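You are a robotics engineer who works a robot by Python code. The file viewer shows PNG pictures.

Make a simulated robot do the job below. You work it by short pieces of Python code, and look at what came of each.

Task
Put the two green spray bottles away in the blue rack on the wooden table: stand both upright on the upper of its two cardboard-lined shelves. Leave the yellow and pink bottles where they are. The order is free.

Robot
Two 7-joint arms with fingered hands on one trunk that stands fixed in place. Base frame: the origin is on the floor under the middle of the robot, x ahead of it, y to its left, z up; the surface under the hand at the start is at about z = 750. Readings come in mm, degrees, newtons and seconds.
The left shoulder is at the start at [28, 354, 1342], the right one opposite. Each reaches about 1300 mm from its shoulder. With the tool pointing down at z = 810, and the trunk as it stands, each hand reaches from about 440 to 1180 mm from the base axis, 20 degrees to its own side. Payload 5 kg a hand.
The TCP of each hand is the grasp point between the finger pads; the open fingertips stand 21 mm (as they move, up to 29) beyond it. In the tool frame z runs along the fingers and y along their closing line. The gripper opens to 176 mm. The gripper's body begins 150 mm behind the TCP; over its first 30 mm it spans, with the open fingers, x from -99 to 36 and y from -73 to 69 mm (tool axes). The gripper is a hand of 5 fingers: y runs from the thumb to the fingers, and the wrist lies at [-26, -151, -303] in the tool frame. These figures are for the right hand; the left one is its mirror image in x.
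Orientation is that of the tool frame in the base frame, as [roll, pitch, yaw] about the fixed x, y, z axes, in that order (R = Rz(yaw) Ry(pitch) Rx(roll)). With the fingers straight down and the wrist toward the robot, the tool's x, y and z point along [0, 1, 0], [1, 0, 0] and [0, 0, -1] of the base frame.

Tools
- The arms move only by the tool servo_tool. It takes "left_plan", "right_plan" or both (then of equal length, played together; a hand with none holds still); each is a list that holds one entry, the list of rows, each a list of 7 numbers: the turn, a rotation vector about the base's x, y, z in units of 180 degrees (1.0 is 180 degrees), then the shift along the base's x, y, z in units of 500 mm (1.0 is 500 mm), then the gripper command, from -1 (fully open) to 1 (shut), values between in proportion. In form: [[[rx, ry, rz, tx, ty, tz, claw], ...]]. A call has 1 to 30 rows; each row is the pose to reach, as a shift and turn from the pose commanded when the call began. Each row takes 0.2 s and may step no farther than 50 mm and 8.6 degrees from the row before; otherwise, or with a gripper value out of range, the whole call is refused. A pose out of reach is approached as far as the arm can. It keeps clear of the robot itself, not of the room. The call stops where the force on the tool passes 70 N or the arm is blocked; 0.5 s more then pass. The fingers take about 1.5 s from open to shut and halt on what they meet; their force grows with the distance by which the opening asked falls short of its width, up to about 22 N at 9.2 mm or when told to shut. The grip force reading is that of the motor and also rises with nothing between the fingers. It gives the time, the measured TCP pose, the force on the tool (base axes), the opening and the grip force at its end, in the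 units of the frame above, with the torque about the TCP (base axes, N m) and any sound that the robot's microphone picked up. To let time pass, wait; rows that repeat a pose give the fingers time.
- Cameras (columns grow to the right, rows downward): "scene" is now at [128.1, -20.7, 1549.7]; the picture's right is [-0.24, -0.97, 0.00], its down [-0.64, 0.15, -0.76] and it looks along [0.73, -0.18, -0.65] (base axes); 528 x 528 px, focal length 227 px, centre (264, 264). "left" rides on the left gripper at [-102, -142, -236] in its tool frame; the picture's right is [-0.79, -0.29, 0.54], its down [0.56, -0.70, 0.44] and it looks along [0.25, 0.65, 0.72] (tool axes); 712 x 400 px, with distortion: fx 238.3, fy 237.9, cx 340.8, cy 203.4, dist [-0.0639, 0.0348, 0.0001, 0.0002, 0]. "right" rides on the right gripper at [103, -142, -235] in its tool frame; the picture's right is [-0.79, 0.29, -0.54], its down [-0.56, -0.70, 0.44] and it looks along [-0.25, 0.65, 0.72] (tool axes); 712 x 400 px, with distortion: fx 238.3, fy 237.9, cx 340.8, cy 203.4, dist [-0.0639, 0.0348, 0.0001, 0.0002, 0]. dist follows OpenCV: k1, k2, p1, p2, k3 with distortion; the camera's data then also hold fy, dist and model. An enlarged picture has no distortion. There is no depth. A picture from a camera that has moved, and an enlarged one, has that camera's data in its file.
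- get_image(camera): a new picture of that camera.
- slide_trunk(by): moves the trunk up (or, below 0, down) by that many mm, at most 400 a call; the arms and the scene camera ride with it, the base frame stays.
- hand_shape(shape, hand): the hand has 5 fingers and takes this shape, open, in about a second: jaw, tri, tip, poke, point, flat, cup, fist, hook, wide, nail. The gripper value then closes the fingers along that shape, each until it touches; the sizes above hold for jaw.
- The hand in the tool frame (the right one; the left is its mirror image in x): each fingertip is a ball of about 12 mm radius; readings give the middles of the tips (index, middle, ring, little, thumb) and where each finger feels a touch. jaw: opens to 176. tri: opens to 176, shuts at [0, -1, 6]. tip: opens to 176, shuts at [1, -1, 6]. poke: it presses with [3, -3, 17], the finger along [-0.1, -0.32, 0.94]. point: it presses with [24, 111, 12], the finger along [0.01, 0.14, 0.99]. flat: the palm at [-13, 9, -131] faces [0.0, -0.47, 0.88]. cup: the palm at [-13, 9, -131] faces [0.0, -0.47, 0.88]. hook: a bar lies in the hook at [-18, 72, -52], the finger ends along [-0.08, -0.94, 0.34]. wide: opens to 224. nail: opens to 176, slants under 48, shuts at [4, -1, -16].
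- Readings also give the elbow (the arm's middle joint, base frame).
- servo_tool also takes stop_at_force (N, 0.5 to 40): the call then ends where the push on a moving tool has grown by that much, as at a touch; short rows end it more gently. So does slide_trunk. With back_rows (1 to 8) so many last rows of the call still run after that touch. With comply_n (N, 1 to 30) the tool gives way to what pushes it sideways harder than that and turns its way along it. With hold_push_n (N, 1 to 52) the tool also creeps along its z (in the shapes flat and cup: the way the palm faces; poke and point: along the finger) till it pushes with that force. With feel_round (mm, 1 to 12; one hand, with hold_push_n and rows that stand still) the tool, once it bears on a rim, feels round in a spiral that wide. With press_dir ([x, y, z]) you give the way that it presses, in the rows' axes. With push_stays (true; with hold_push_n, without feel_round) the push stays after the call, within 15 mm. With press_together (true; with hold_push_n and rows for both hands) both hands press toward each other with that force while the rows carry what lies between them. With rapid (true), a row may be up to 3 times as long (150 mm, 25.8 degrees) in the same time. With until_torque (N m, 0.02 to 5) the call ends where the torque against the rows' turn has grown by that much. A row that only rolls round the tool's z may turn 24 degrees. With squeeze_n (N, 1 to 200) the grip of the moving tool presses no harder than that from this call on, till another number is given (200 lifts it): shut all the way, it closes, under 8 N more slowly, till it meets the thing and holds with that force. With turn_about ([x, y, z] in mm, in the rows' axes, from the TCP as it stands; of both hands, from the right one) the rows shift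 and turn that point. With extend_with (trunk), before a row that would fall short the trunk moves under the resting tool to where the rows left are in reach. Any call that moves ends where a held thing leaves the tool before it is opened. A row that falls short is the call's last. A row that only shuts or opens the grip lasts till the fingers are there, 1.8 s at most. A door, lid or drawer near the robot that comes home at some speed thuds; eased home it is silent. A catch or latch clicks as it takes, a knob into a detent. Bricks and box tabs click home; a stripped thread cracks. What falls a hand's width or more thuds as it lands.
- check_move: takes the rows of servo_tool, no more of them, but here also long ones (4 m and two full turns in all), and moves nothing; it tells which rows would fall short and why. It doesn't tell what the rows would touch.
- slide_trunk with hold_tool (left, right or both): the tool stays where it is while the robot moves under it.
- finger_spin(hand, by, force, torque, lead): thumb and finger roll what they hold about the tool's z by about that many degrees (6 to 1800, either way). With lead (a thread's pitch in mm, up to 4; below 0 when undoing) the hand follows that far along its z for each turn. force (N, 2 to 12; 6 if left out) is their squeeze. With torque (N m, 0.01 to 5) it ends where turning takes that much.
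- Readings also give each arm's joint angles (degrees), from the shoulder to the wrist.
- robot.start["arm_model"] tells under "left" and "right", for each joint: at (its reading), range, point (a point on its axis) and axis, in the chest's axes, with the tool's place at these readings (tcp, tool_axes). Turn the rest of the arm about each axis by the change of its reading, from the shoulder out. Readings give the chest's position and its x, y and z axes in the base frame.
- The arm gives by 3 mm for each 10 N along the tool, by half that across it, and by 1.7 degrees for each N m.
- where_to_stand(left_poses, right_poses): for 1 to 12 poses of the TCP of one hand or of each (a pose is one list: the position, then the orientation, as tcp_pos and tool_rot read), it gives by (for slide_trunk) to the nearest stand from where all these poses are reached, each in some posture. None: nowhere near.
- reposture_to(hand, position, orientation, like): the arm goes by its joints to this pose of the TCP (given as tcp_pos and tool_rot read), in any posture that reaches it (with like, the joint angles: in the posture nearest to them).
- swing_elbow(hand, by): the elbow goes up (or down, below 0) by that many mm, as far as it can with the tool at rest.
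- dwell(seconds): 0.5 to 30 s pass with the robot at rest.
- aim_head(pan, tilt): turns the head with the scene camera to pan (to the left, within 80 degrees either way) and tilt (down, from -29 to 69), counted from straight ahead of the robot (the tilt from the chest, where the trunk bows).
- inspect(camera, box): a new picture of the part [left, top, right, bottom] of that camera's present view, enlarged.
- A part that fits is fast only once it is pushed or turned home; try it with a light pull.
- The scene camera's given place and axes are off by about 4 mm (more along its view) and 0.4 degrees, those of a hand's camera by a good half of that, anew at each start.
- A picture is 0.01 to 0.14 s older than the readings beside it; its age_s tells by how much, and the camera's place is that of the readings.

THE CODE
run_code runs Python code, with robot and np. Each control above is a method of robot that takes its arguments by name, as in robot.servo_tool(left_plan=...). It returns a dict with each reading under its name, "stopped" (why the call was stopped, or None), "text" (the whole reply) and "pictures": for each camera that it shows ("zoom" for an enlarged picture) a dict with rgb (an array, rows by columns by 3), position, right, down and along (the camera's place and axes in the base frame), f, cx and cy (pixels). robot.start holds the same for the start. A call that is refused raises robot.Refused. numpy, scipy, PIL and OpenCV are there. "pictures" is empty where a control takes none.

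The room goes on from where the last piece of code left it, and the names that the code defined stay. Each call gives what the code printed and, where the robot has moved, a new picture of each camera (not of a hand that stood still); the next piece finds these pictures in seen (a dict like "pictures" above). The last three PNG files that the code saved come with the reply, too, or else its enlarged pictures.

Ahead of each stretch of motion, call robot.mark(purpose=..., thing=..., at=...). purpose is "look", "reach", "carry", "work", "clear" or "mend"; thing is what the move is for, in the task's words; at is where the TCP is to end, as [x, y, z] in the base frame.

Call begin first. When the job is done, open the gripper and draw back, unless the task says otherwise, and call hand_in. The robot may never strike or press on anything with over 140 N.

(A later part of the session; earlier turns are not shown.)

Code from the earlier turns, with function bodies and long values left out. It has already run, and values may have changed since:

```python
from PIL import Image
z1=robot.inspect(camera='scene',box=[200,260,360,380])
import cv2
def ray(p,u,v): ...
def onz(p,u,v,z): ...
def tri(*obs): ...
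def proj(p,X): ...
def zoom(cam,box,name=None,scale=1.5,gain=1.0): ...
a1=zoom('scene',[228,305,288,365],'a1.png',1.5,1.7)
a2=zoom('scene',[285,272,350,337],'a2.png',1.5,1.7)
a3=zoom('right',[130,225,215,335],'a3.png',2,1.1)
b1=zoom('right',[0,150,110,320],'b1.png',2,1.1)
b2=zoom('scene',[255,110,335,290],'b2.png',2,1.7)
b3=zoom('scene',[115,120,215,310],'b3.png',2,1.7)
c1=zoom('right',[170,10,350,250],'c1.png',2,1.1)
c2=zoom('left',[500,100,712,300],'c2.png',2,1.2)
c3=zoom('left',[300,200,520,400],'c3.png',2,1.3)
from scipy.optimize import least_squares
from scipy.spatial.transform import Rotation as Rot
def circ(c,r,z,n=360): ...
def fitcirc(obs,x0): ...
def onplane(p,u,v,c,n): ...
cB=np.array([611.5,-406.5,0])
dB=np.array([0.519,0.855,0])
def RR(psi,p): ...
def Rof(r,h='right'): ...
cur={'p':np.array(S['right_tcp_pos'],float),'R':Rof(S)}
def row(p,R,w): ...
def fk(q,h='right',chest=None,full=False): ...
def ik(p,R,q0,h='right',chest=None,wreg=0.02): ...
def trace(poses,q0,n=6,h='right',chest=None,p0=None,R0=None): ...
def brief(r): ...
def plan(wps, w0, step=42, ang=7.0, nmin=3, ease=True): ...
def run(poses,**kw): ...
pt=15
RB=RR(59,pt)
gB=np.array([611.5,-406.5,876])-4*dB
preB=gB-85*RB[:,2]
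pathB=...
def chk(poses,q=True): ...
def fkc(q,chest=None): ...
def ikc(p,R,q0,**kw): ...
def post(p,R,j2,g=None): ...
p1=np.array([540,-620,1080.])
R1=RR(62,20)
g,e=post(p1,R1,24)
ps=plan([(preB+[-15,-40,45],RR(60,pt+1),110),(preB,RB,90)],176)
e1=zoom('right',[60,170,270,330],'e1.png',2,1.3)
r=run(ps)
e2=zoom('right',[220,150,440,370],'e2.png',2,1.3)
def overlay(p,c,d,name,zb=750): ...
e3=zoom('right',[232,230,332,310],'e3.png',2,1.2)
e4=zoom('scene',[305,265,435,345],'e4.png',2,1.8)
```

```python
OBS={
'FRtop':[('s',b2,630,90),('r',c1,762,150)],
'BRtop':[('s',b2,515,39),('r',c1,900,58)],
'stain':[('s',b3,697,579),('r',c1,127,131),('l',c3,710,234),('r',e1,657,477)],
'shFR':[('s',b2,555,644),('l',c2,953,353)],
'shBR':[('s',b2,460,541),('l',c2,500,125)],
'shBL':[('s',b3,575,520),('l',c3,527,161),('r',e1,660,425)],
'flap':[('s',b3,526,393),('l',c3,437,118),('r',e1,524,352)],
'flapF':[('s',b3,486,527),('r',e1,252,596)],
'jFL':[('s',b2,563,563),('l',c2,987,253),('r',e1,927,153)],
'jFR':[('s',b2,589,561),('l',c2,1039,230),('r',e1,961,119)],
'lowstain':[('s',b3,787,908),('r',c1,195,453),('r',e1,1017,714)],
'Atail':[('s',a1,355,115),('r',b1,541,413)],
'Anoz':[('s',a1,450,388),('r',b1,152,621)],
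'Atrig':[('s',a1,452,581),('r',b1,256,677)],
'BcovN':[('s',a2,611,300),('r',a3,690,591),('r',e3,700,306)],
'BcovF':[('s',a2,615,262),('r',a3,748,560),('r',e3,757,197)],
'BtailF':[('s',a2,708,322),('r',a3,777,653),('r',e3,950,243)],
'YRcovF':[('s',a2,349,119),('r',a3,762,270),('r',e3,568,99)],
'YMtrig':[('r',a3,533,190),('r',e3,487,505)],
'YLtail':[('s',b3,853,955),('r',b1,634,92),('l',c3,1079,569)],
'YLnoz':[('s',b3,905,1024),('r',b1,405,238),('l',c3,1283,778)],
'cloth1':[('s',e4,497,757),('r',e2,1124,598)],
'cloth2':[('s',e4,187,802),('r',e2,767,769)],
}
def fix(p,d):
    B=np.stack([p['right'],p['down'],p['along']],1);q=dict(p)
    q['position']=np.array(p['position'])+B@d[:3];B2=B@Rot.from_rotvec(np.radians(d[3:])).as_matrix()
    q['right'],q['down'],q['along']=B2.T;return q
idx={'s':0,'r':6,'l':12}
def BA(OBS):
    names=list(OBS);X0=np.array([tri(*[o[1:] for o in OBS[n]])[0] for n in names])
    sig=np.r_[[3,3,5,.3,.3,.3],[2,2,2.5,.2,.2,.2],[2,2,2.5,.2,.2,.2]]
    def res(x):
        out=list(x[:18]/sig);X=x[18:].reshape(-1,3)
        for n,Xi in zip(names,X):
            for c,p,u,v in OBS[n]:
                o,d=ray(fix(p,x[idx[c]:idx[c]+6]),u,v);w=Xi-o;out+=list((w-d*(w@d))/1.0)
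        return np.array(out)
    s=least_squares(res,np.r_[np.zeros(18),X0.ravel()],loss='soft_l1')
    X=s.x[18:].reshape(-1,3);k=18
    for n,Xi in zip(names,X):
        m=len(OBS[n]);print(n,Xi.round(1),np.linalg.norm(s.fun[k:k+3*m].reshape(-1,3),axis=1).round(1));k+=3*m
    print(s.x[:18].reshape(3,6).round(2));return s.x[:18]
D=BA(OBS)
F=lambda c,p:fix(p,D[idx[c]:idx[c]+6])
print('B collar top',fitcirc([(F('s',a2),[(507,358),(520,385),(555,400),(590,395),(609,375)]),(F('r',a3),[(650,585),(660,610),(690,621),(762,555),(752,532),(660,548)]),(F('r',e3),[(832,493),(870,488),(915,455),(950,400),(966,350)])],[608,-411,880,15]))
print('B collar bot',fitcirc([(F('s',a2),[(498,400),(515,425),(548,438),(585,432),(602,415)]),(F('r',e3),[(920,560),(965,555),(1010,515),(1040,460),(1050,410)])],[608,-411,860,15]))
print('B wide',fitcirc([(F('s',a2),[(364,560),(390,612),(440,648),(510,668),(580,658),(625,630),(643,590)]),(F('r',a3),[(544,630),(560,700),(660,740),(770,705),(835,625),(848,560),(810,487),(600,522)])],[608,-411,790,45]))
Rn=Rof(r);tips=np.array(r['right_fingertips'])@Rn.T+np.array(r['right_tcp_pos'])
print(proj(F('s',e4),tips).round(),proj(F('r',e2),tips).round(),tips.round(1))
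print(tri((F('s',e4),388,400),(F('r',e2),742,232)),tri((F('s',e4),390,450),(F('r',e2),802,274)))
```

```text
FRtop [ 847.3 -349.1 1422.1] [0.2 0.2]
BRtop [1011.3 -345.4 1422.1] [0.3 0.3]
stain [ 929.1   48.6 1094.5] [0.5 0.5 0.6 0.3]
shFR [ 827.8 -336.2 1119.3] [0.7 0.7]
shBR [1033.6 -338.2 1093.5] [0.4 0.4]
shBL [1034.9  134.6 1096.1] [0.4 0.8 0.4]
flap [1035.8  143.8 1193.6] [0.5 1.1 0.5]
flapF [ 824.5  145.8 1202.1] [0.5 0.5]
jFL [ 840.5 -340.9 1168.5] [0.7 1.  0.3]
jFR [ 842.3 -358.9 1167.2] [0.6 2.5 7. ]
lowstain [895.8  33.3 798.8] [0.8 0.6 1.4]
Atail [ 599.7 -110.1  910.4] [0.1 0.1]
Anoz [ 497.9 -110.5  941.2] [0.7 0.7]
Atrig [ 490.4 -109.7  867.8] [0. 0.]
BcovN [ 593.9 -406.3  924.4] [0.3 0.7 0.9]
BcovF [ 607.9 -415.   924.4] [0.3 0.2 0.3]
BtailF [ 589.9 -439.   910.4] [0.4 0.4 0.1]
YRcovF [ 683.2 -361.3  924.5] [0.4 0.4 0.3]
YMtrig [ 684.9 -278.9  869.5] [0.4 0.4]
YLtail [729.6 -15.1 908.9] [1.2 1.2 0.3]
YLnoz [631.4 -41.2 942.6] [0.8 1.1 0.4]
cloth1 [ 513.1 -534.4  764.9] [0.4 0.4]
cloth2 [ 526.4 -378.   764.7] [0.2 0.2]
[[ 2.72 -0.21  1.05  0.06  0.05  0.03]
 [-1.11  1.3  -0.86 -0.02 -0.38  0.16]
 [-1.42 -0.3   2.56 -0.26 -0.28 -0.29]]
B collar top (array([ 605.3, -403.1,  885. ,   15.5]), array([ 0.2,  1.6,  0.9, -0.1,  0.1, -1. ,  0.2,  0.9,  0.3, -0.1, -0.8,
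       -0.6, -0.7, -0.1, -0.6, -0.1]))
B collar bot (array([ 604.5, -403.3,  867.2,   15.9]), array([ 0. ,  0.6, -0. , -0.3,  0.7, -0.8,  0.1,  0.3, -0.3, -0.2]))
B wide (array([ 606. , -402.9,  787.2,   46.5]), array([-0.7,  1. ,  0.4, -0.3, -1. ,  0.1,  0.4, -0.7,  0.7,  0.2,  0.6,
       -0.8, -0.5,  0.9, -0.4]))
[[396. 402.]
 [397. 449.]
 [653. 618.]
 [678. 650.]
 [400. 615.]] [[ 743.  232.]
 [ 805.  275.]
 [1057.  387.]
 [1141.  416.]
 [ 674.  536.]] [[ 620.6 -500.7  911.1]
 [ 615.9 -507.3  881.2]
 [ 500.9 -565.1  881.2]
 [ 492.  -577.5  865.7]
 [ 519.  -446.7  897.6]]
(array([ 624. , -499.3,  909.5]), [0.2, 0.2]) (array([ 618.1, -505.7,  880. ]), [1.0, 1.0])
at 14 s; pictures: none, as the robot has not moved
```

```python
zt=z1['pictures']['zoom']
print('table',tri((F('s',zt),200,420),(F('r',b1),395,715)),tri((F('s',zt),3,393),(F('r',b1),100,348)))
cB=np.array([605,-403,0.]);gB=np.array([605,-403,886.])-5*dB
robot.mark(purpose='reach',thing='green spray bottle (right one)',at=gB.round().tolist())
ps=plan([(gB,RB,62)],90,step=25)
ps+=[(gB,RB,0)]
r=run(ps)
f1=zoom('right',[240,150,420,330],'f1.png',2,1.3)
f2=zoom('scene',[290,265,380,345],'f2.png',2,1.8)
```

```text
table (array([ 488.1, -102.8,  748.9]), [0.3, 0.3]) (array([568.1, 100.6, 749.3]), [0.2, 0.2])
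stopped None
time_s 17.4
left_tcp_pos [857.1, 66.4, 1389.0]
left_contact_force [0.2, -0.3, -0.7]
right_tcp_pos [603.0, -407.0, 884.9]
right_tool_rot [-178.5, -74.8, 57.7]
right_contact_force [0.2, -0.4, 0.7]
right_torque [0.02, 0.04, -0.03]
right_width 24.7
right_finger_force 11.7
right_shape tri
right_fingertips [[14.5, 18.6, 6.6], [-15.3, 27.5, 6.3], [-43.1, -11.5, -97.3], [-63.5, -13.6, -108.1], [-0.2, -31.9, 5.6]]
right_touch [[12.3, 8.8, 3.9], None, None, None, [-0.6, -19.3, 3.2]]
right_joint angles [-29.7, 36.5, 9.2, 121.0, 77.8, -14.3, 37.5]
right_elbow [-148.3, -658.2, 984.4]
chest position [26.4, 0.2, 1341.3]
aim [ 602.4 -407.3  886. ] rot err [0.  0.4 0.1]
at 17 s; pictures: scene, right, f1.png, f2.png
```

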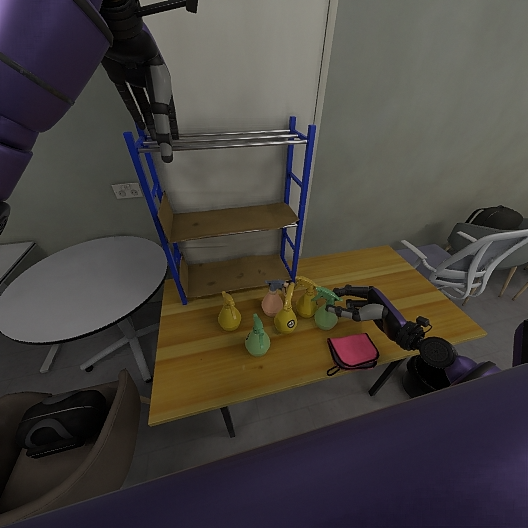

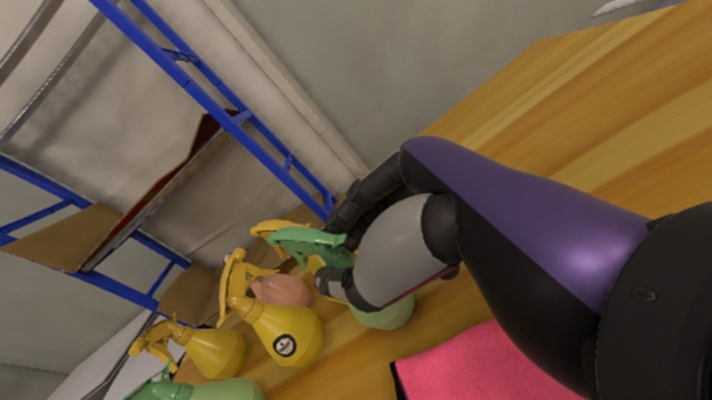

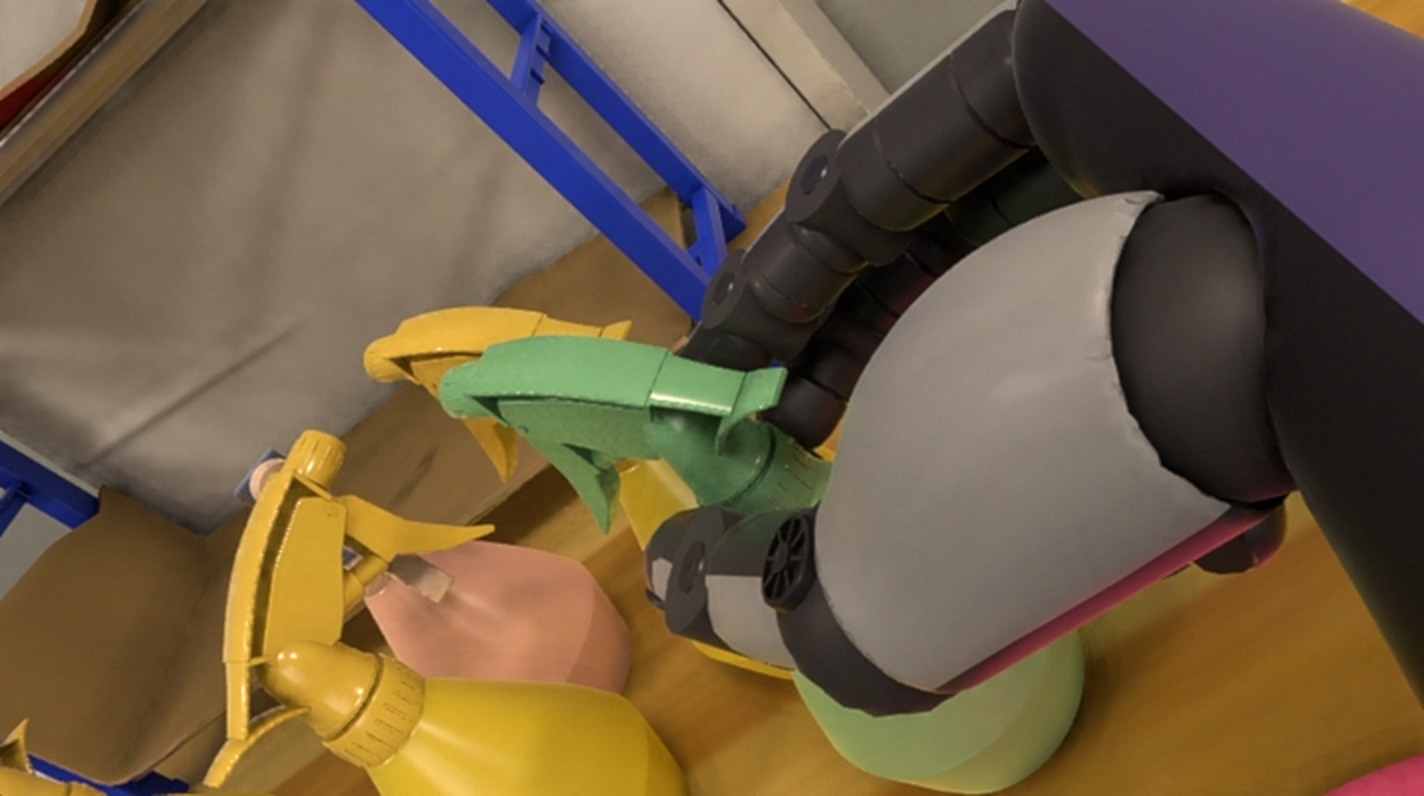

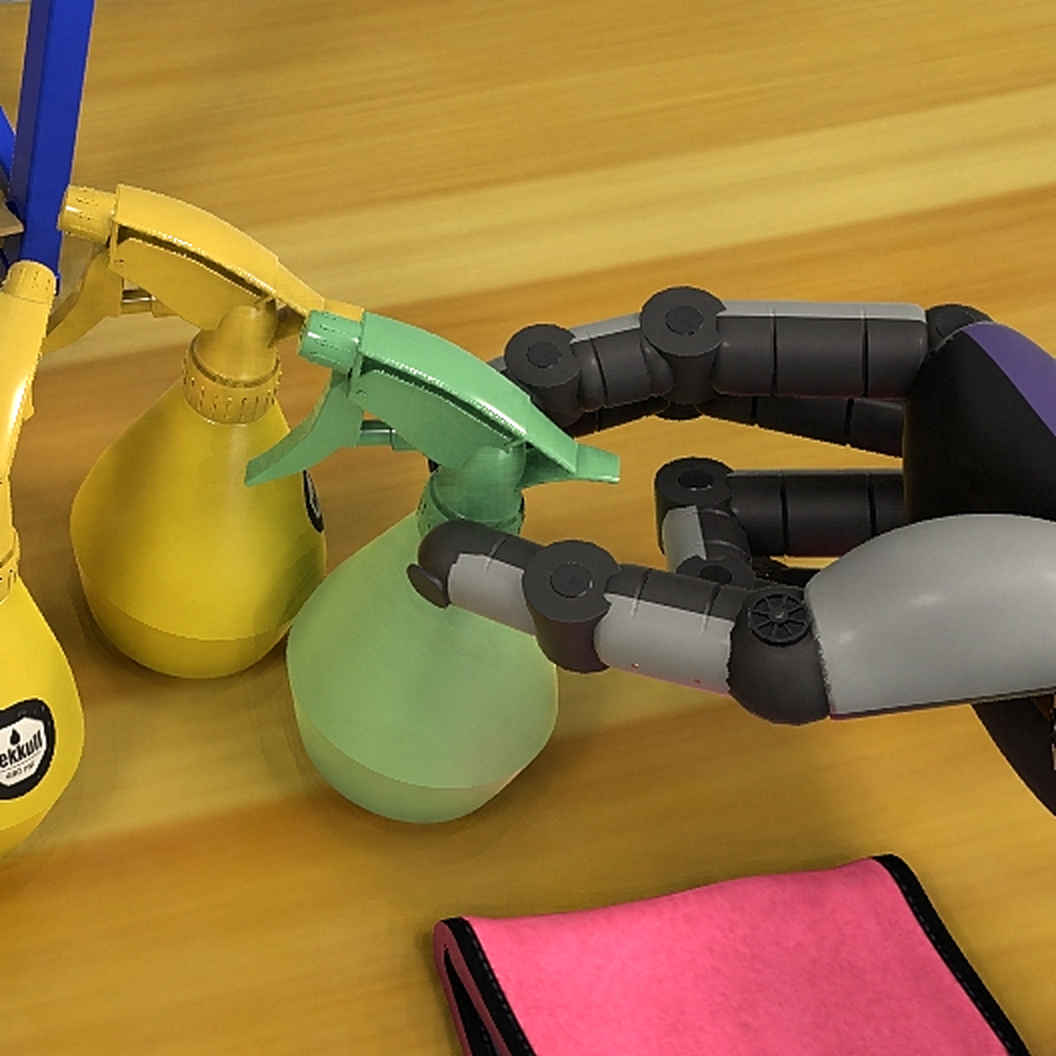

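```python
print(proj(F('s',f2),[[593.9,-406.3,924.4],[607.9,-415,924.4],[589.9,-439,910.4]]).round())
print(proj(F('r',f1),[[593.9,-406.3,924.4],[607.9,-415,924.4],[589.9,-439,910.4]]).round())
print('covN',tri((F('s',f2),523,441),(F('r',f1),648,404)),'tailF',tri((F('s',f2),619,457),(F('r',f1),786,368)))
print('wide',fitcirc([(F('s',f2),[(290,690),(320,742),(370,775),(430,787),(490,778),(535,748)]),(F('r',f1),[(900,780),(960,765),(1010,725),(1050,660)])],[605,-403,787,46]))
g1=robot.get_image(camera='right');print([k for k in g1])
```

```text
[[530. 431.]
 [534. 393.]
 [622. 451.]]
[[657. 390.]
 [680. 340.]
 [793. 357.]]
covN (array([ 591.1, -402.7,  924.1]), [0.3, 0.3]) tailF (array([ 587.4, -436.6,  910.8]), [0.1, 0.1])
wide (array([ 604.9, -400. ,  785.1,   44.8]), array([-0.7,  0.6,  0.4, -1. , -1.1,  0.2,  1. ,  0.2, -0.2,  0.6]))
['stopped', 'text', 'taken', 'pictures']
at 17 s; pictures: none, as the robot has not moved
```

```python
robot.mark(purpose='carry',thing='green spray bottle (right one) to the upper cardboard shelf',at=[920,-30,1230])
ps=[(gB+[0,0,2],RB,0),(gB+[-1,-1,10],RB,0),(gB+[-3,-4,28],RB,0),(gB+[-5,-7,55],RB,0),(gB+[-6,-8,80],RB,0),(gB+[-6,-8,92],RB,0)]
r=run(ps)
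f1=zoom('right',[240,170,440,370],'f1.png',2,1.3)
f2=zoom('scene',[290,255,380,345],'f2.png',2,1.8)
```

```text
stopped None
time_s 19.2
left_tcp_pos [857.1, 66.2, 1389.0]
left_contact_force [0.2, 0.1, 0.3]
right_tcp_pos [597.7, -415.2, 977.7]
right_tool_rot [-178.5, -74.7, 57.7]
right_contact_force [0.8, -0.4, 0.2]
right_torque [-0.02, -0.05, 0.02]
right_width 24.0
right_finger_force 22.1
right_shape tri
right_fingertips [[14.5, 18.6, 6.6], [-14.8, 25.0, 6.8], [-44.0, -8.2, -114.4], [-64.9, -9.7, -123.3], [0.6, -26.8, 4.2]]
right_touch [[12.0, 10.0, 2.5], [-14.5, 15.3, 6.7], None, None, [-1.2, -17.3, 3.2]]
right_joint angles [-29.8, 34.0, 19.0, 130.1, 67.4, -25.8, 52.4]
right_elbow [-157.9, -646.7, 973.9]
chest position [26.5, 0.1, 1341.3]
aim [ 596.4 -415.3  978. ] rot err [-0.   0.5  0.1]
at 19 s; pictures: scene, right, f1.png, f2.png
```

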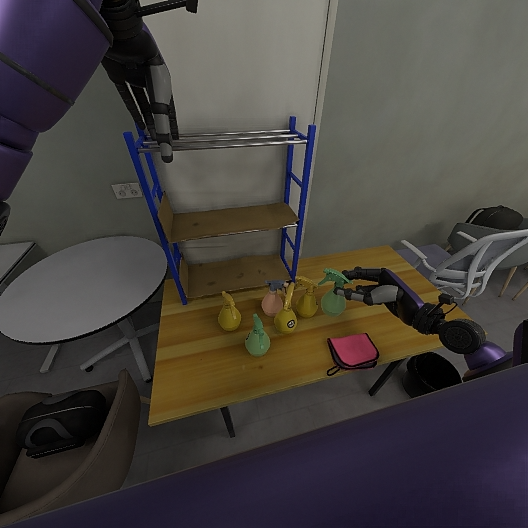

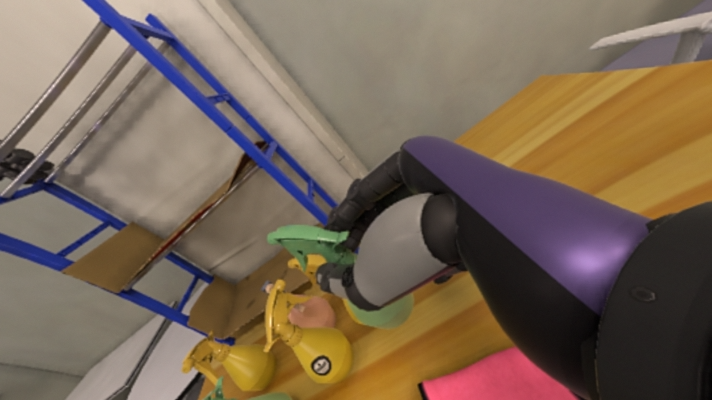

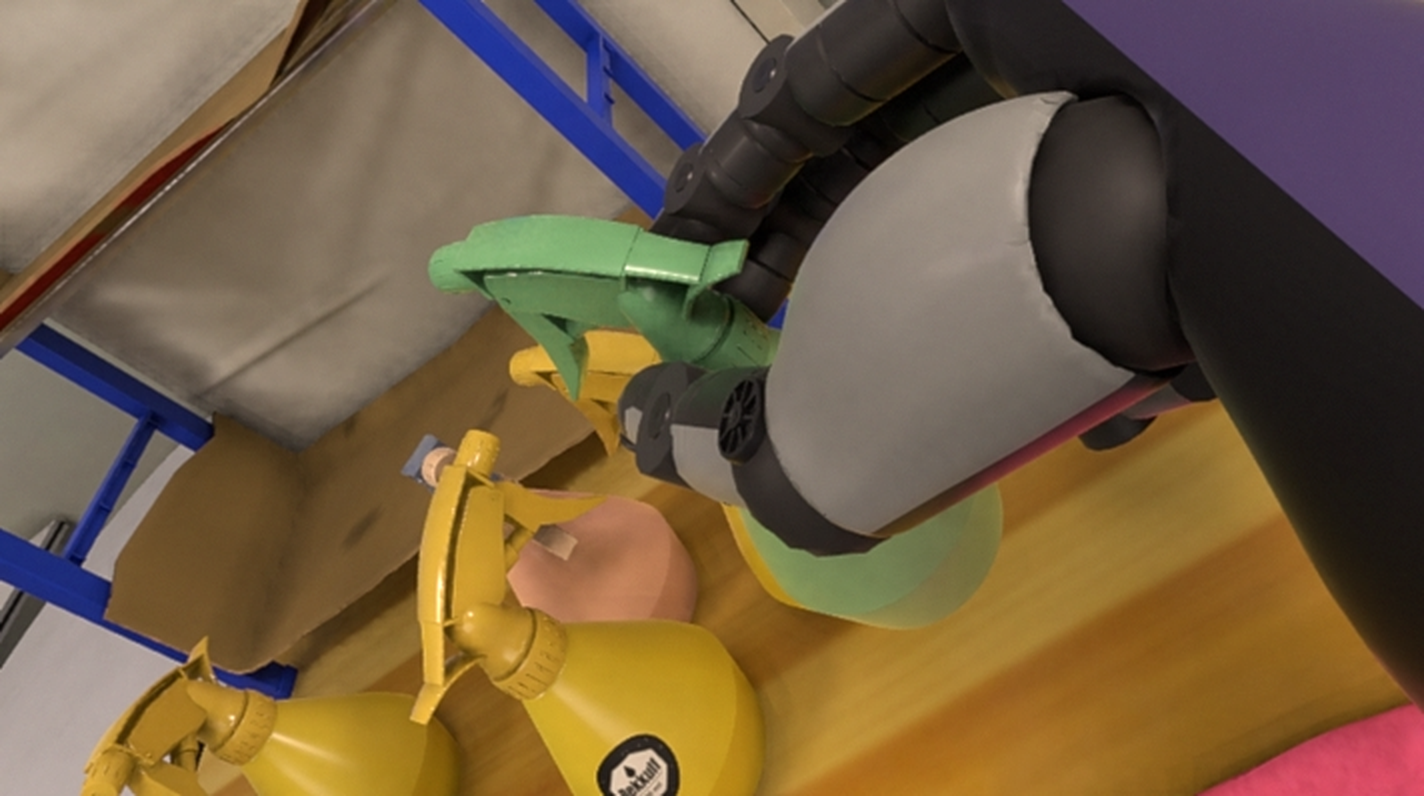

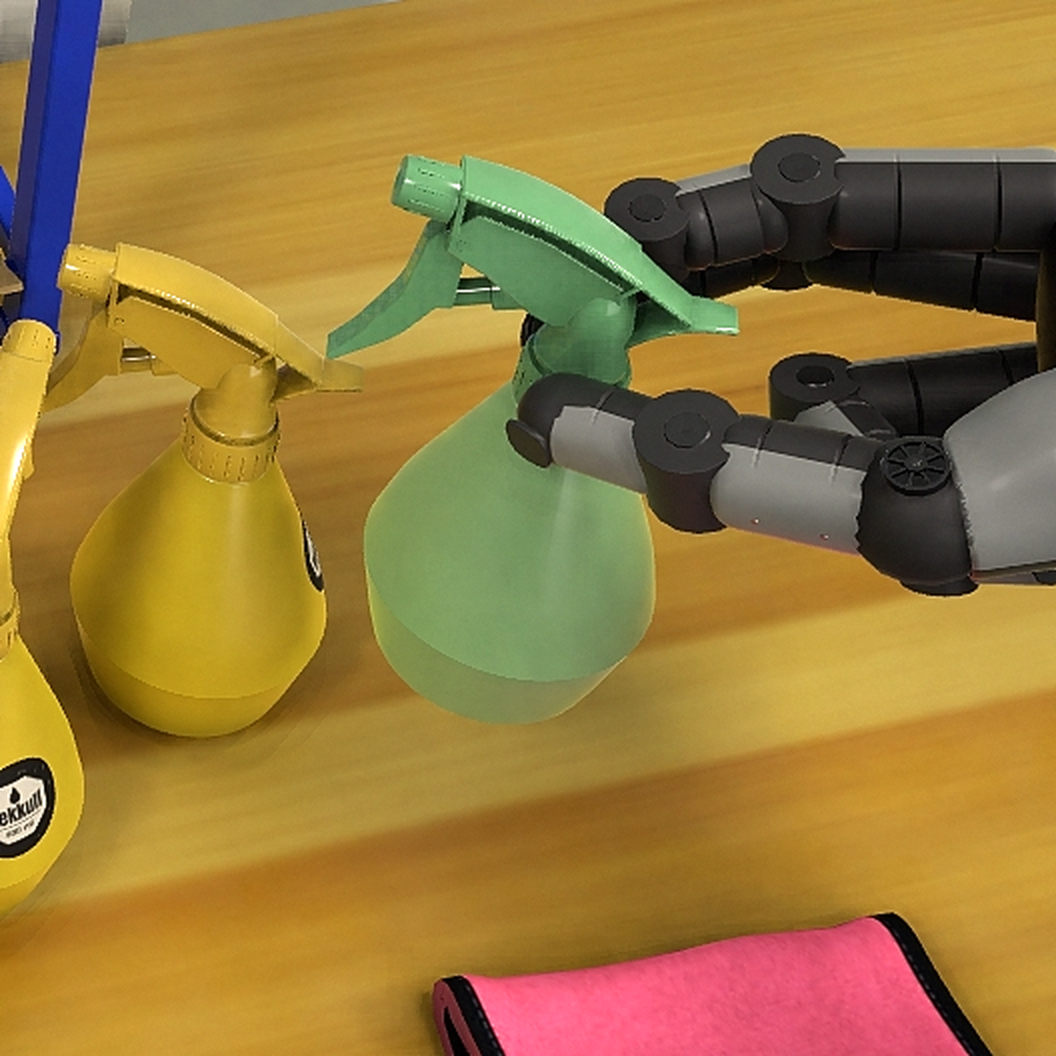

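```python
cN=tri((F('s',f2),637,290),(F('r',f1),624,276));tF=tri((F('s',f2),737,308),(F('r',f1),748,240))
wd=fitcirc([(F('s',f2),[(370,575),(400,625),(460,665),(530,681),(590,674),(632,645)]),(F('r',f1),[(850,615),(900,594),(935,555),(955,520)])],[600,-411,878,46])
print(cN,tF,wd)
sh=np.array(r['right_tcp_pos'])-np.array([603.0,-407.0,884.9])
print('expected',np.array([591.1,-402.7,924.1])+sh,np.array([587.4,-436.6,910.8])+sh,np.array([604.9,-400,785.1])+sh)
wB=[([665,-340,1090],RR(53,pt),0),([715,-170,1205],RR(45,pt),0),([750,-85,1255],RR(42,pt),0),([820,-50,1260],RR(40,pt),0),([920,-30,1250],RR(40,pt),0)]
ps=plan(wB,0,step=38);print(len(ps));chk(ps)
print(np.array([a[0] for a in ps]).round())
```

```text
(array([ 586.8, -415.2, 1016.6]), [0.8, 0.8]) (array([ 584.6, -449.4, 1003.1]), [0.6, 0.6]) (array([ 594.7, -406.4,  886.6,   44.1]), array([-0.5,  0.5,  0.8,  0.8,  1.2,  0.8, -2. , -0.9, -0.8,  0.1]))
expected [ 585.8 -410.9 1016.9] [ 582.1 -444.8 1003.6] [ 599.6 -408.2  877.9]
20
every row is in reach
[[ 605. -409.  991.]
 [ 621. -396. 1015.]
 [ 638. -379. 1042.]
 [ 653. -360. 1067.]
 [ 665. -340. 1090.]
 [ 675. -316. 1112.]
 [ 684. -289. 1132.]
 [ 691. -260. 1151.]
 [ 698. -229. 1170.]
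 [ 706. -198. 1188.]
 [ 715. -169. 1206.]
 [ 725. -138. 1226.]
 [ 736. -108. 1245.]
 [ 751.  -84. 1255.]
 [ 779.  -65. 1258.]
 [ 815.  -52. 1260.]
 [ 848.  -42. 1259.]
 [ 883.  -34. 1256.]
 [ 907.  -31. 1252.]
 [ 920.  -30. 1250.]]
at 19 s; pictures: scene
```

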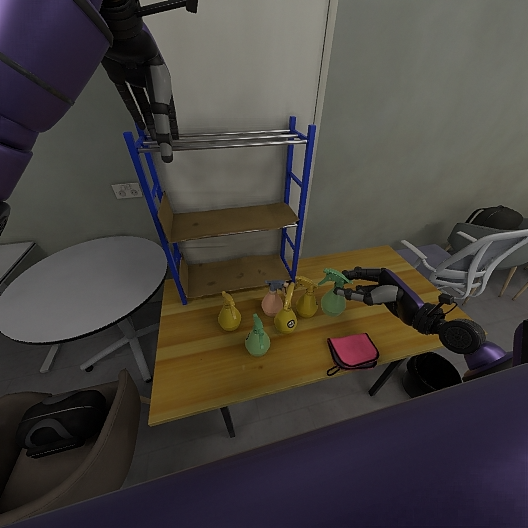

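```python
wB=[([660,-345,1090],RR(53,pt),0),([710,-175,1205],RR(45,pt),0),([748,-90,1258],RR(42,pt),0),([820,-52,1265],RR(40,pt),0),([918,-30,1248],RR(40,pt),0)]
ps=plan(wB,0,step=38);c=chk(ps)
if 'every row' in c['text']:
    r=run(ps)
    f1=zoom('right',[240,170,440,370],'f1.png',2,1.3)
    f2=zoom('scene',[150,130,280,260],'f2.png',2,1.8)
```

```text
every row is in reach
stopped None
time_s 23.7
left_tcp_pos [857.2, 66.7, 1388.7]
left_contact_force [-0.4, -0.2, -1.0]
right_tcp_pos [917.3, -29.4, 1248.3]
right_tool_rot [-179.9, -75.2, 39.8]
right_contact_force [-0.4, 0.0, -1.1]
right_torque [0.03, -0.04, -0.06]
right_width 23.4
right_finger_force 21.5
right_shape tri
right_fingertips [[14.5, 18.6, 6.6], [-14.8, 25.0, 6.8], [-43.5, -7.6, -114.3], [-64.9, -9.7, -123.3], [0.6, -26.8, 4.2]]
right_touch [[12.1, 9.5, 3.4], [-15.0, 15.0, 7.8], None, None, [-0.8, -17.4, 3.3]]
right_joint angles [50.5, 13.6, -45.7, 112.0, -11.4, -80.2, 128.2]
right_elbow [414.2, -444.8, 1039.8]
chest position [26.9, -0.7, 1342.1]
aim [ 918.  -30. 1248.] rot err [ 0.1 -0.1 -0.1]
at 24 s; pictures: scene, right, f1.png, f2.png
```

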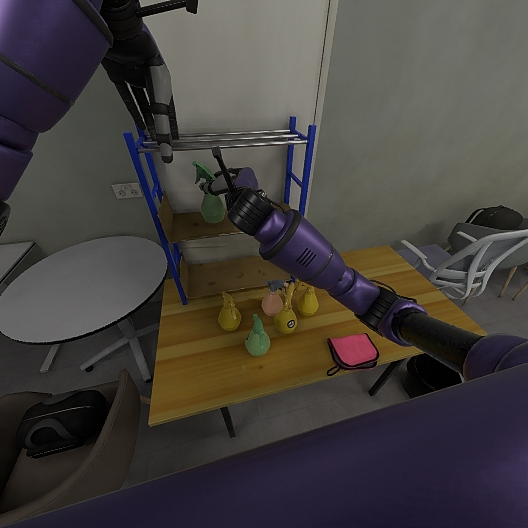

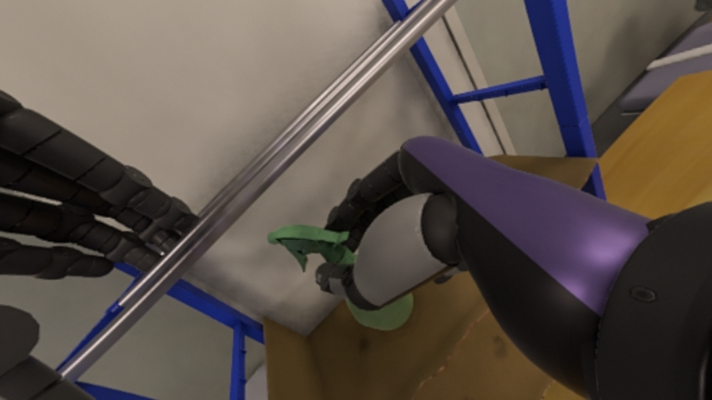

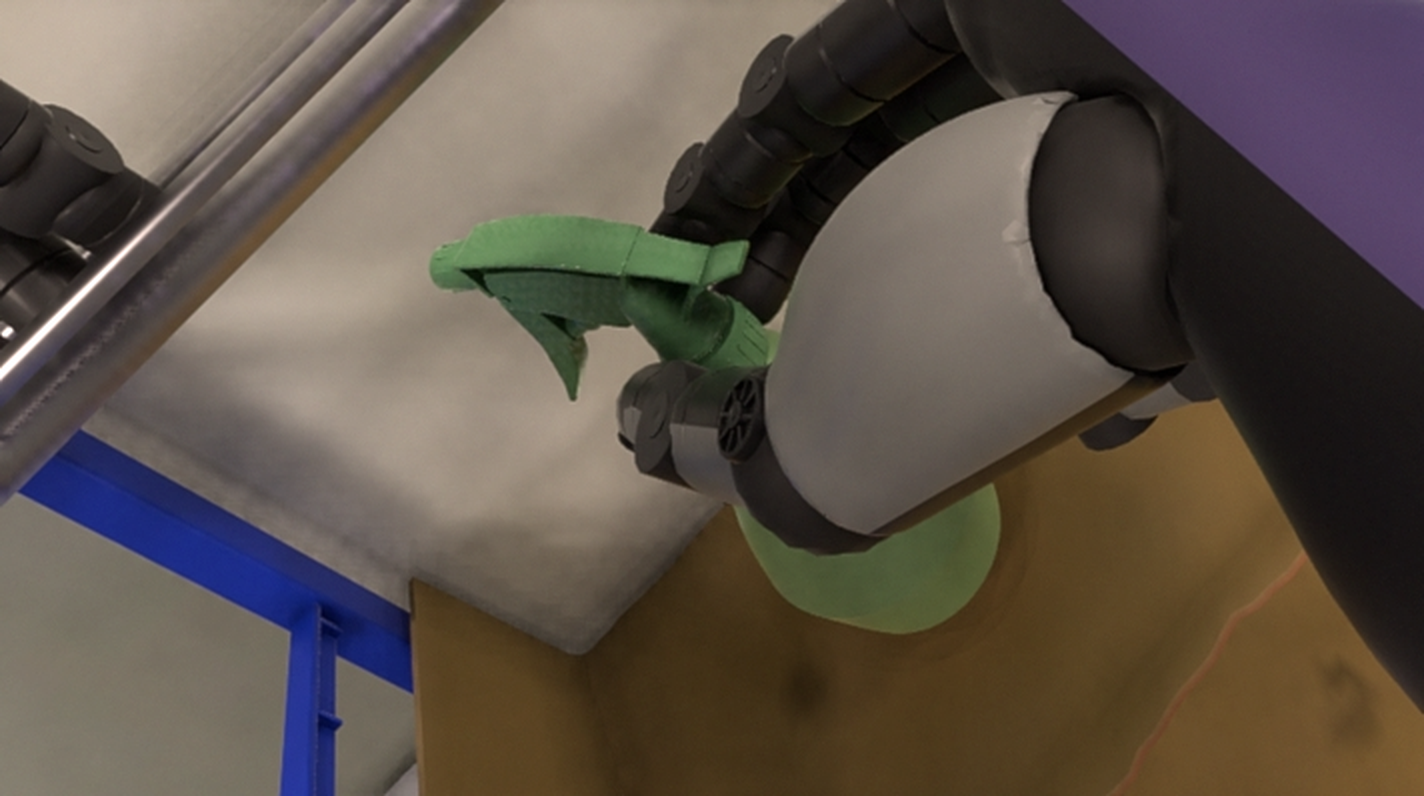

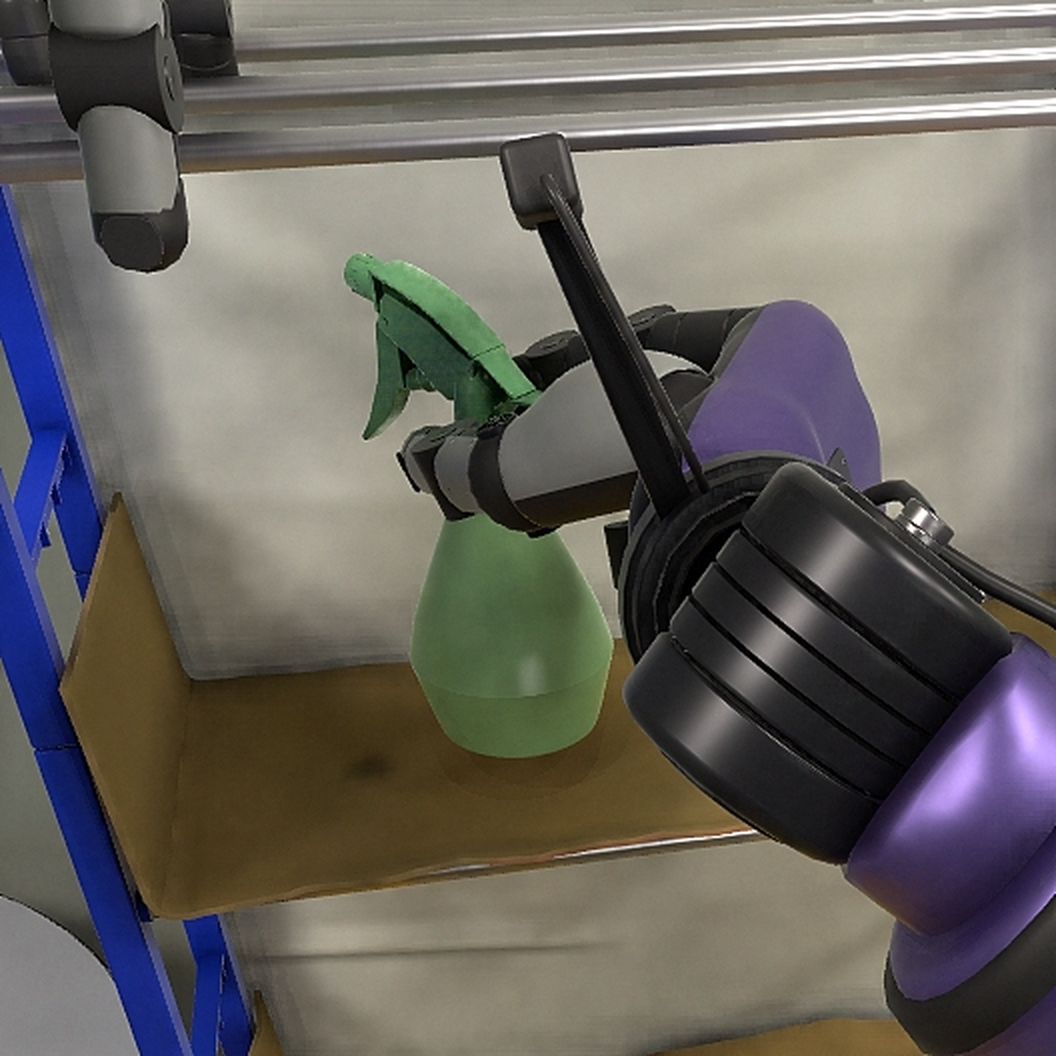

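```python
p0=cur['p'].copy();Rp=cur['R']
ps=[(p0+[0,0,-d],Rp,0) for d in (5,10,13,15.5,18,20.5,23,25.5,28)]
r=run(ps,stop_at_force=3.0)
f2=zoom('scene',[150,130,280,260],'f2.png',2,1.8)
```

```text
stopped stopped in row 7 (right hand): the force on the tool changed by as much as was asked; the commanded pose now lies on the row's line, as far along as the tool got
time_s 25.5
left_tcp_pos [856.1, 67.0, 1388.8]
left_contact_force [-0.1, 0.2, -0.3]
right_tcp_pos [918.1, -30.2, 1230.6]
right_tool_rot [-179.8, -75.1, 39.8]
right_contact_force [-1.1, 0.0, 0.7]
right_torque [-0.04, 0.0, -0.04]
right_width 23.4
right_finger_force 21.9
right_shape tri
right_fingertips [[14.2, 19.0, 6.9], [-14.9, 25.0, 6.0], [-43.5, -7.6, -114.3], [-64.9, -9.7, -123.3], [0.6, -26.8, 4.2]]
right_touch [[12.9, 9.8, 3.1], [-13.5, 15.2, 8.3], None, None, [-0.3, -16.8, 3.2]]
right_joint angles [49.3, 14.1, -46.2, 111.6, -12.2, -78.8, 129.0]
right_elbow [409.6, -452.6, 1029.9]
chest position [26.8, -0.8, 1343.5]
aim [ 918.1  -30.2 1230.6] rot err [0. 0. 0.]
at 26 s; pictures: scene, right, f2.png
```

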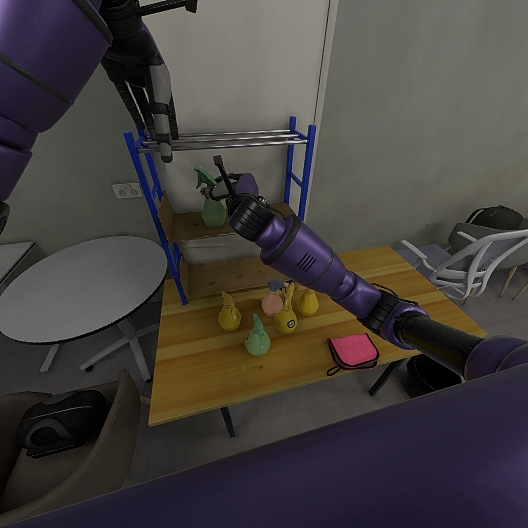

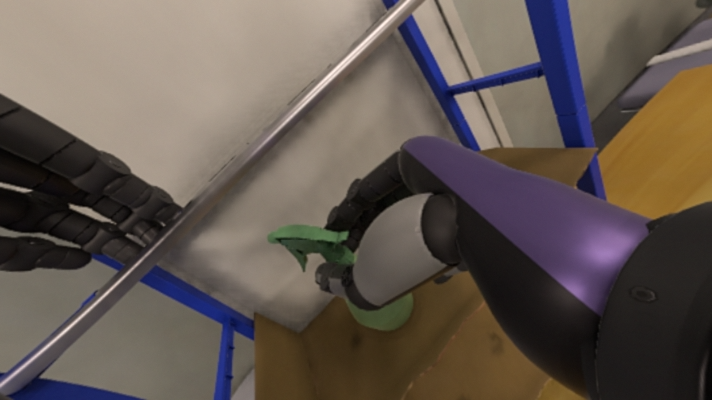

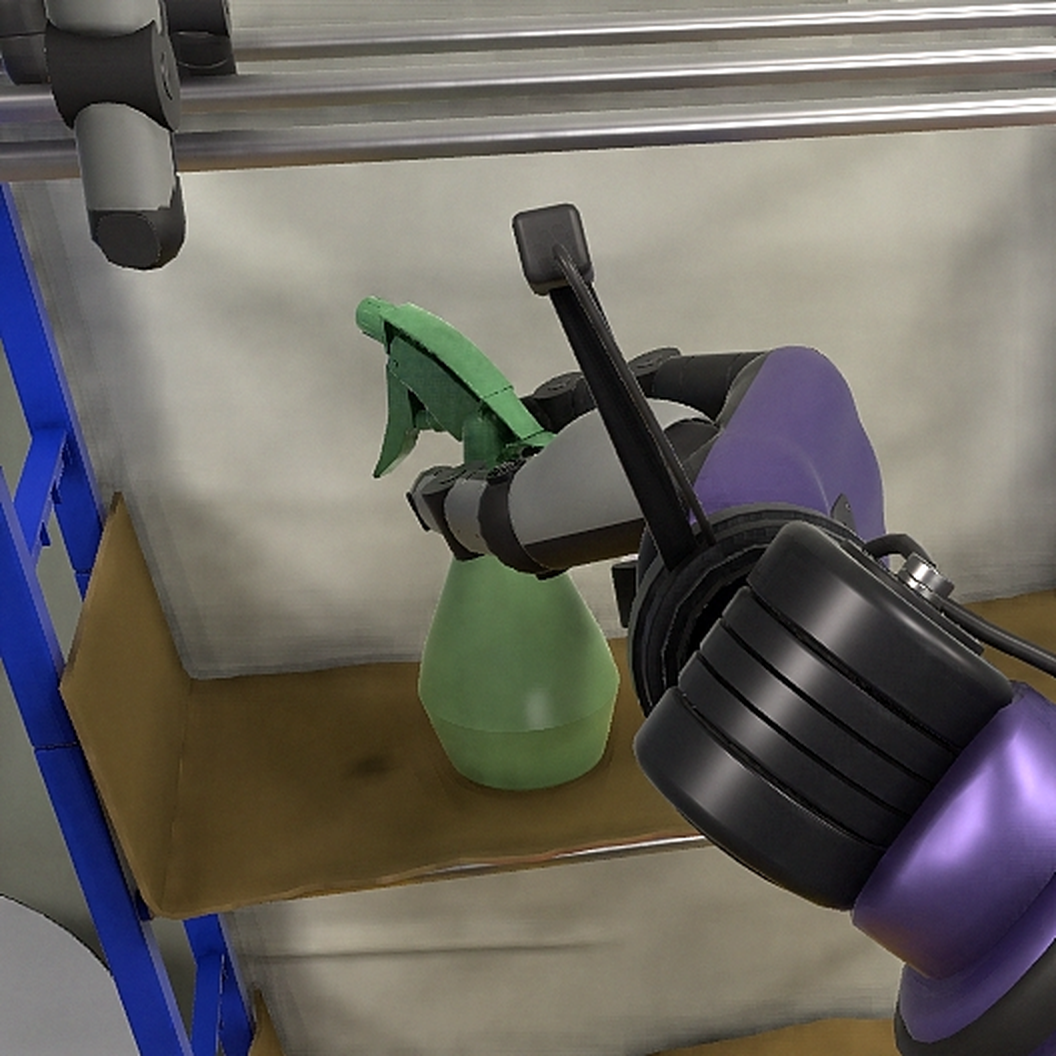

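```python
print('A collar top',fitcirc([(F('s',a1),[(328,305),(340,328),(365,343),(390,346)]),(F('r',b1),[(422,540),(460,543),(500,527),(525,500),(520,482)])],[562,-109,885,15]))
print('A wide',fitcirc([(F('s',a1),[(228,520),(262,598),(320,640),(390,653),(460,640),(520,596),(556,510)]),(F('r',b1),[(708,535),(690,490),(620,467),(680,600),(600,645),(510,661)])],[562,-109,790,45]))
pa=4;RA=RR(3,pa);cA=np.array([562,-110,0.]);gA=np.array([557,-110.3,885.])
preA=np.array([478,-114,897.])
p0=cur['p'].copy();Rp=cur['R'];hB=np.array([np.cos(np.radians(40)),np.sin(np.radians(40)),0])
rel=[(p0,Rp,50),(p0,Rp,80)]
wA=[(p0-60*hB+[0,0,6],Rp,85),(p0-125*hB+[0,0,8],RR(37,14),85),([715,-110,1195],RR(24,10),85),([540,-108,1040],RR(7,6),85),(preA,RA,85)]
ps=rel+plan(wA,80);print(len(ps));chk(ps)
rest=[(gA,RA,60),(gA+[0,0,110],RA,0),([670,-110,1150],RR(10,pa),0),([760,-140,1255],RR(18,pa),0),([918,-165,1250],RR(22,pa),0),([918,-165,1230],RR(22,pa),0)]
chk(ps+rest)
print(np.array([a[0] for a in ps]).round())
```

```text
A collar top (array([ 562.4, -110. ,  884.4,   15.7]), array([-0.1,  0.1,  0. , -0. , -0.1,  0.4, -0.4,  0.1,  0.1]))
A wide (array([ 562.8, -109.8,  785.7,   46.2]), array([-0.3, -0.1,  0.1, -0.1,  0.3,  0.1, -0.3, -1.3,  0.6,  0.4,  0.8,
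       -0. , -0.1]))
20
every row is in reach
every row is in reach
[[ 918.  -30. 1231.]
 [ 918.  -30. 1231.]
 [ 905.  -41. 1233.]
 [ 880.  -62. 1236.]
 [ 851.  -92. 1238.]
 [ 821. -111. 1239.]
 [ 786. -110. 1231.]
 [ 748. -110. 1213.]
 [ 713. -110. 1194.]
 [ 681. -110. 1174.]
 [ 648. -109. 1151.]
 [ 617. -109. 1126.]
 [ 588. -108. 1099.]
 [ 562. -108. 1070.]
 [ 540. -108. 1040.]
 [ 521. -109. 1009.]
 [ 505. -110.  974.]
 [ 490. -112.  937.]
 [ 482. -113.  911.]
 [ 478. -114.  897.]]
at 26 s; pictures: scene
```

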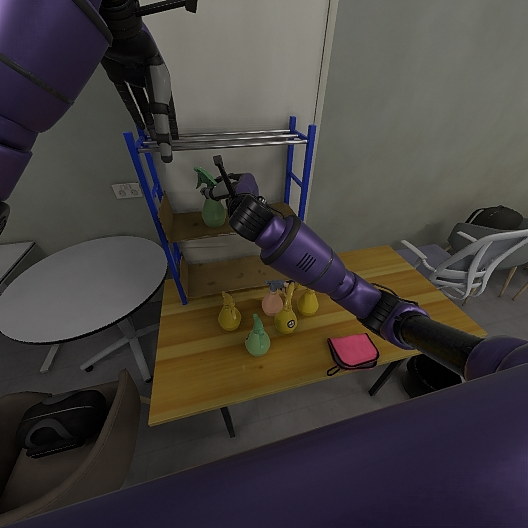

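```python
pe=p0-130*hB+[0,0,8]
robot.mark(purpose='clear',thing='green spray bottle (right one)',at=pe.round().tolist())
ps=[(p0,Rp,78)]+plan([(p0-60*hB+[0,0,5],Rp,85),(pe,RR(37,14),85)],78,step=36)
r=run(ps)
f2=zoom('scene',[150,130,280,260],'f2.png',2,1.8)
```

```text
stopped None
time_s 29.2
left_tcp_pos [856.5, 67.2, 1388.3]
left_contact_force [-0.2, 0.0, -0.4]
right_tcp_pos [818.2, -114.9, 1239.6]
right_tool_rot [-179.1, -76.0, 36.0]
right_contact_force [0.6, 0.1, 0.2]
right_torque [-0.01, 0.0, 0.02]
right_width 84.5
right_finger_force 0.0
right_shape tri
right_fingertips [[15.3, 55.3, 6.6], [-14.6, 54.9, 7.0], [-44.3, -11.7, -96.7], [-63.0, -15.0, -108.2], [0.5, -55.4, 4.5]]
right_joint angles [42.9, 21.6, -43.6, 129.3, -13.2, -88.3, 128.6]
right_elbow [362.2, -515.9, 1003.1]
chest position [26.9, -0.7, 1343.5]
aim [ 818.5 -113.8 1238.6] rot err [ 0.2  0.1 -0.1]
at 29 s; pictures: scene, right, f2.png
```

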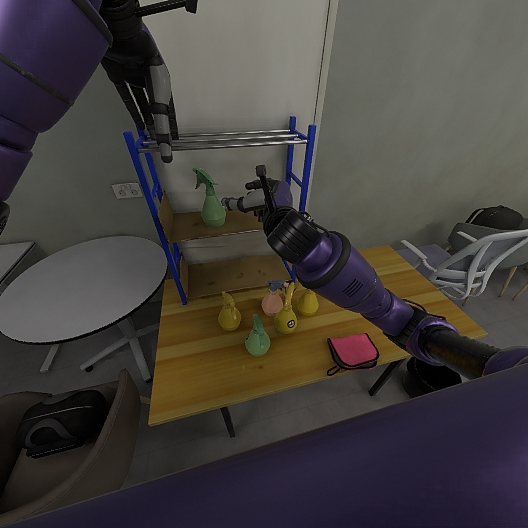

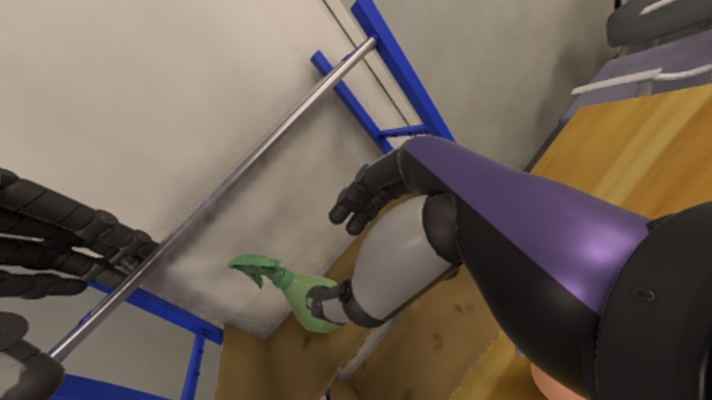

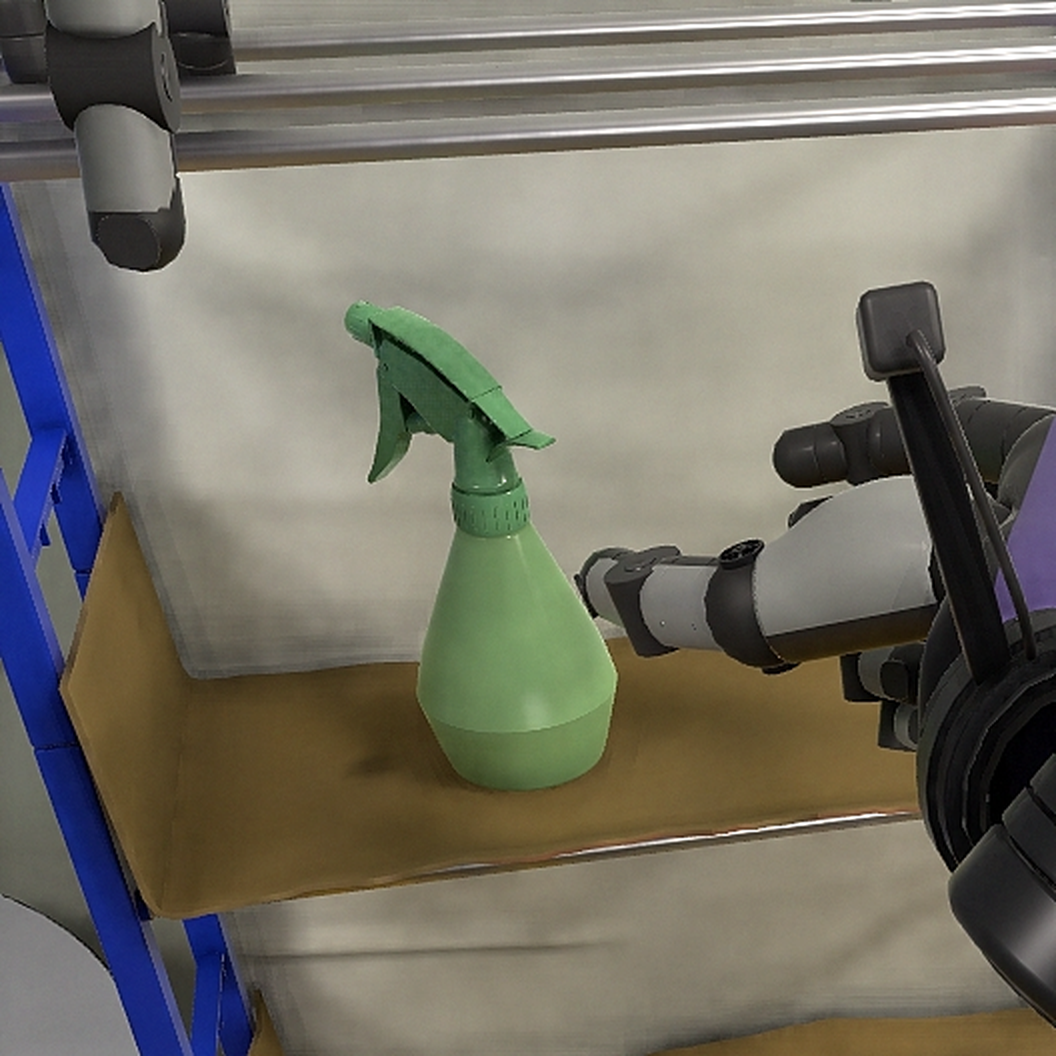

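```python
robot.mark(purpose='reach',thing='green spray bottle (near one)',at=gA.round().tolist())
ps=plan([([715,-112,1198],RR(24,10),85),([540,-108,1042],RR(7,6),85),(preA,RA,85)],85)
c=chk(ps+rest)
if 'every row' in c['text']:
    r=run(ps)
    h1=zoom('right',[220,170,420,370],'h1.png',2,1.3)
    overlay(F('r',h1),cA,[-1,0],'h1.png',zb=761)
    h2=zoom('scene',[200,300,330,430],'h2.png',2,1.8)
```

```text
every row is in reach
stopped None
time_s 32.4
left_tcp_pos [856.4, 67.0, 1388.3]
left_contact_force [0.5, -0.7, 0.0]
right_tcp_pos [478.4, -112.8, 897.5]
right_tool_rot [177.3, -86.1, 5.9]
right_contact_force [0.4, -0.3, 0.2]
right_torque [0.0, 0.09, 0.02]
right_width 84.6
right_finger_force 0.1
right_shape tri
right_fingertips [[15.3, 55.3, 6.6], [-14.6, 54.9, 7.0], [-44.4, -11.2, -96.5], [-63.0, -15.0, -108.2], [0.5, -55.4, 4.5]]
right_joint angles [0.6, 11.7, -73.7, 112.1, -88.8, -108.4, 167.7]
right_elbow [27.4, -418.6, 846.5]
chest position [26.6, -0.8, 1344.0]
aim [ 478. -114.  897.] rot err [-0.2 -0.1  0.2]
at 32 s; pictures: scene, right, h1.png, h2.png
```

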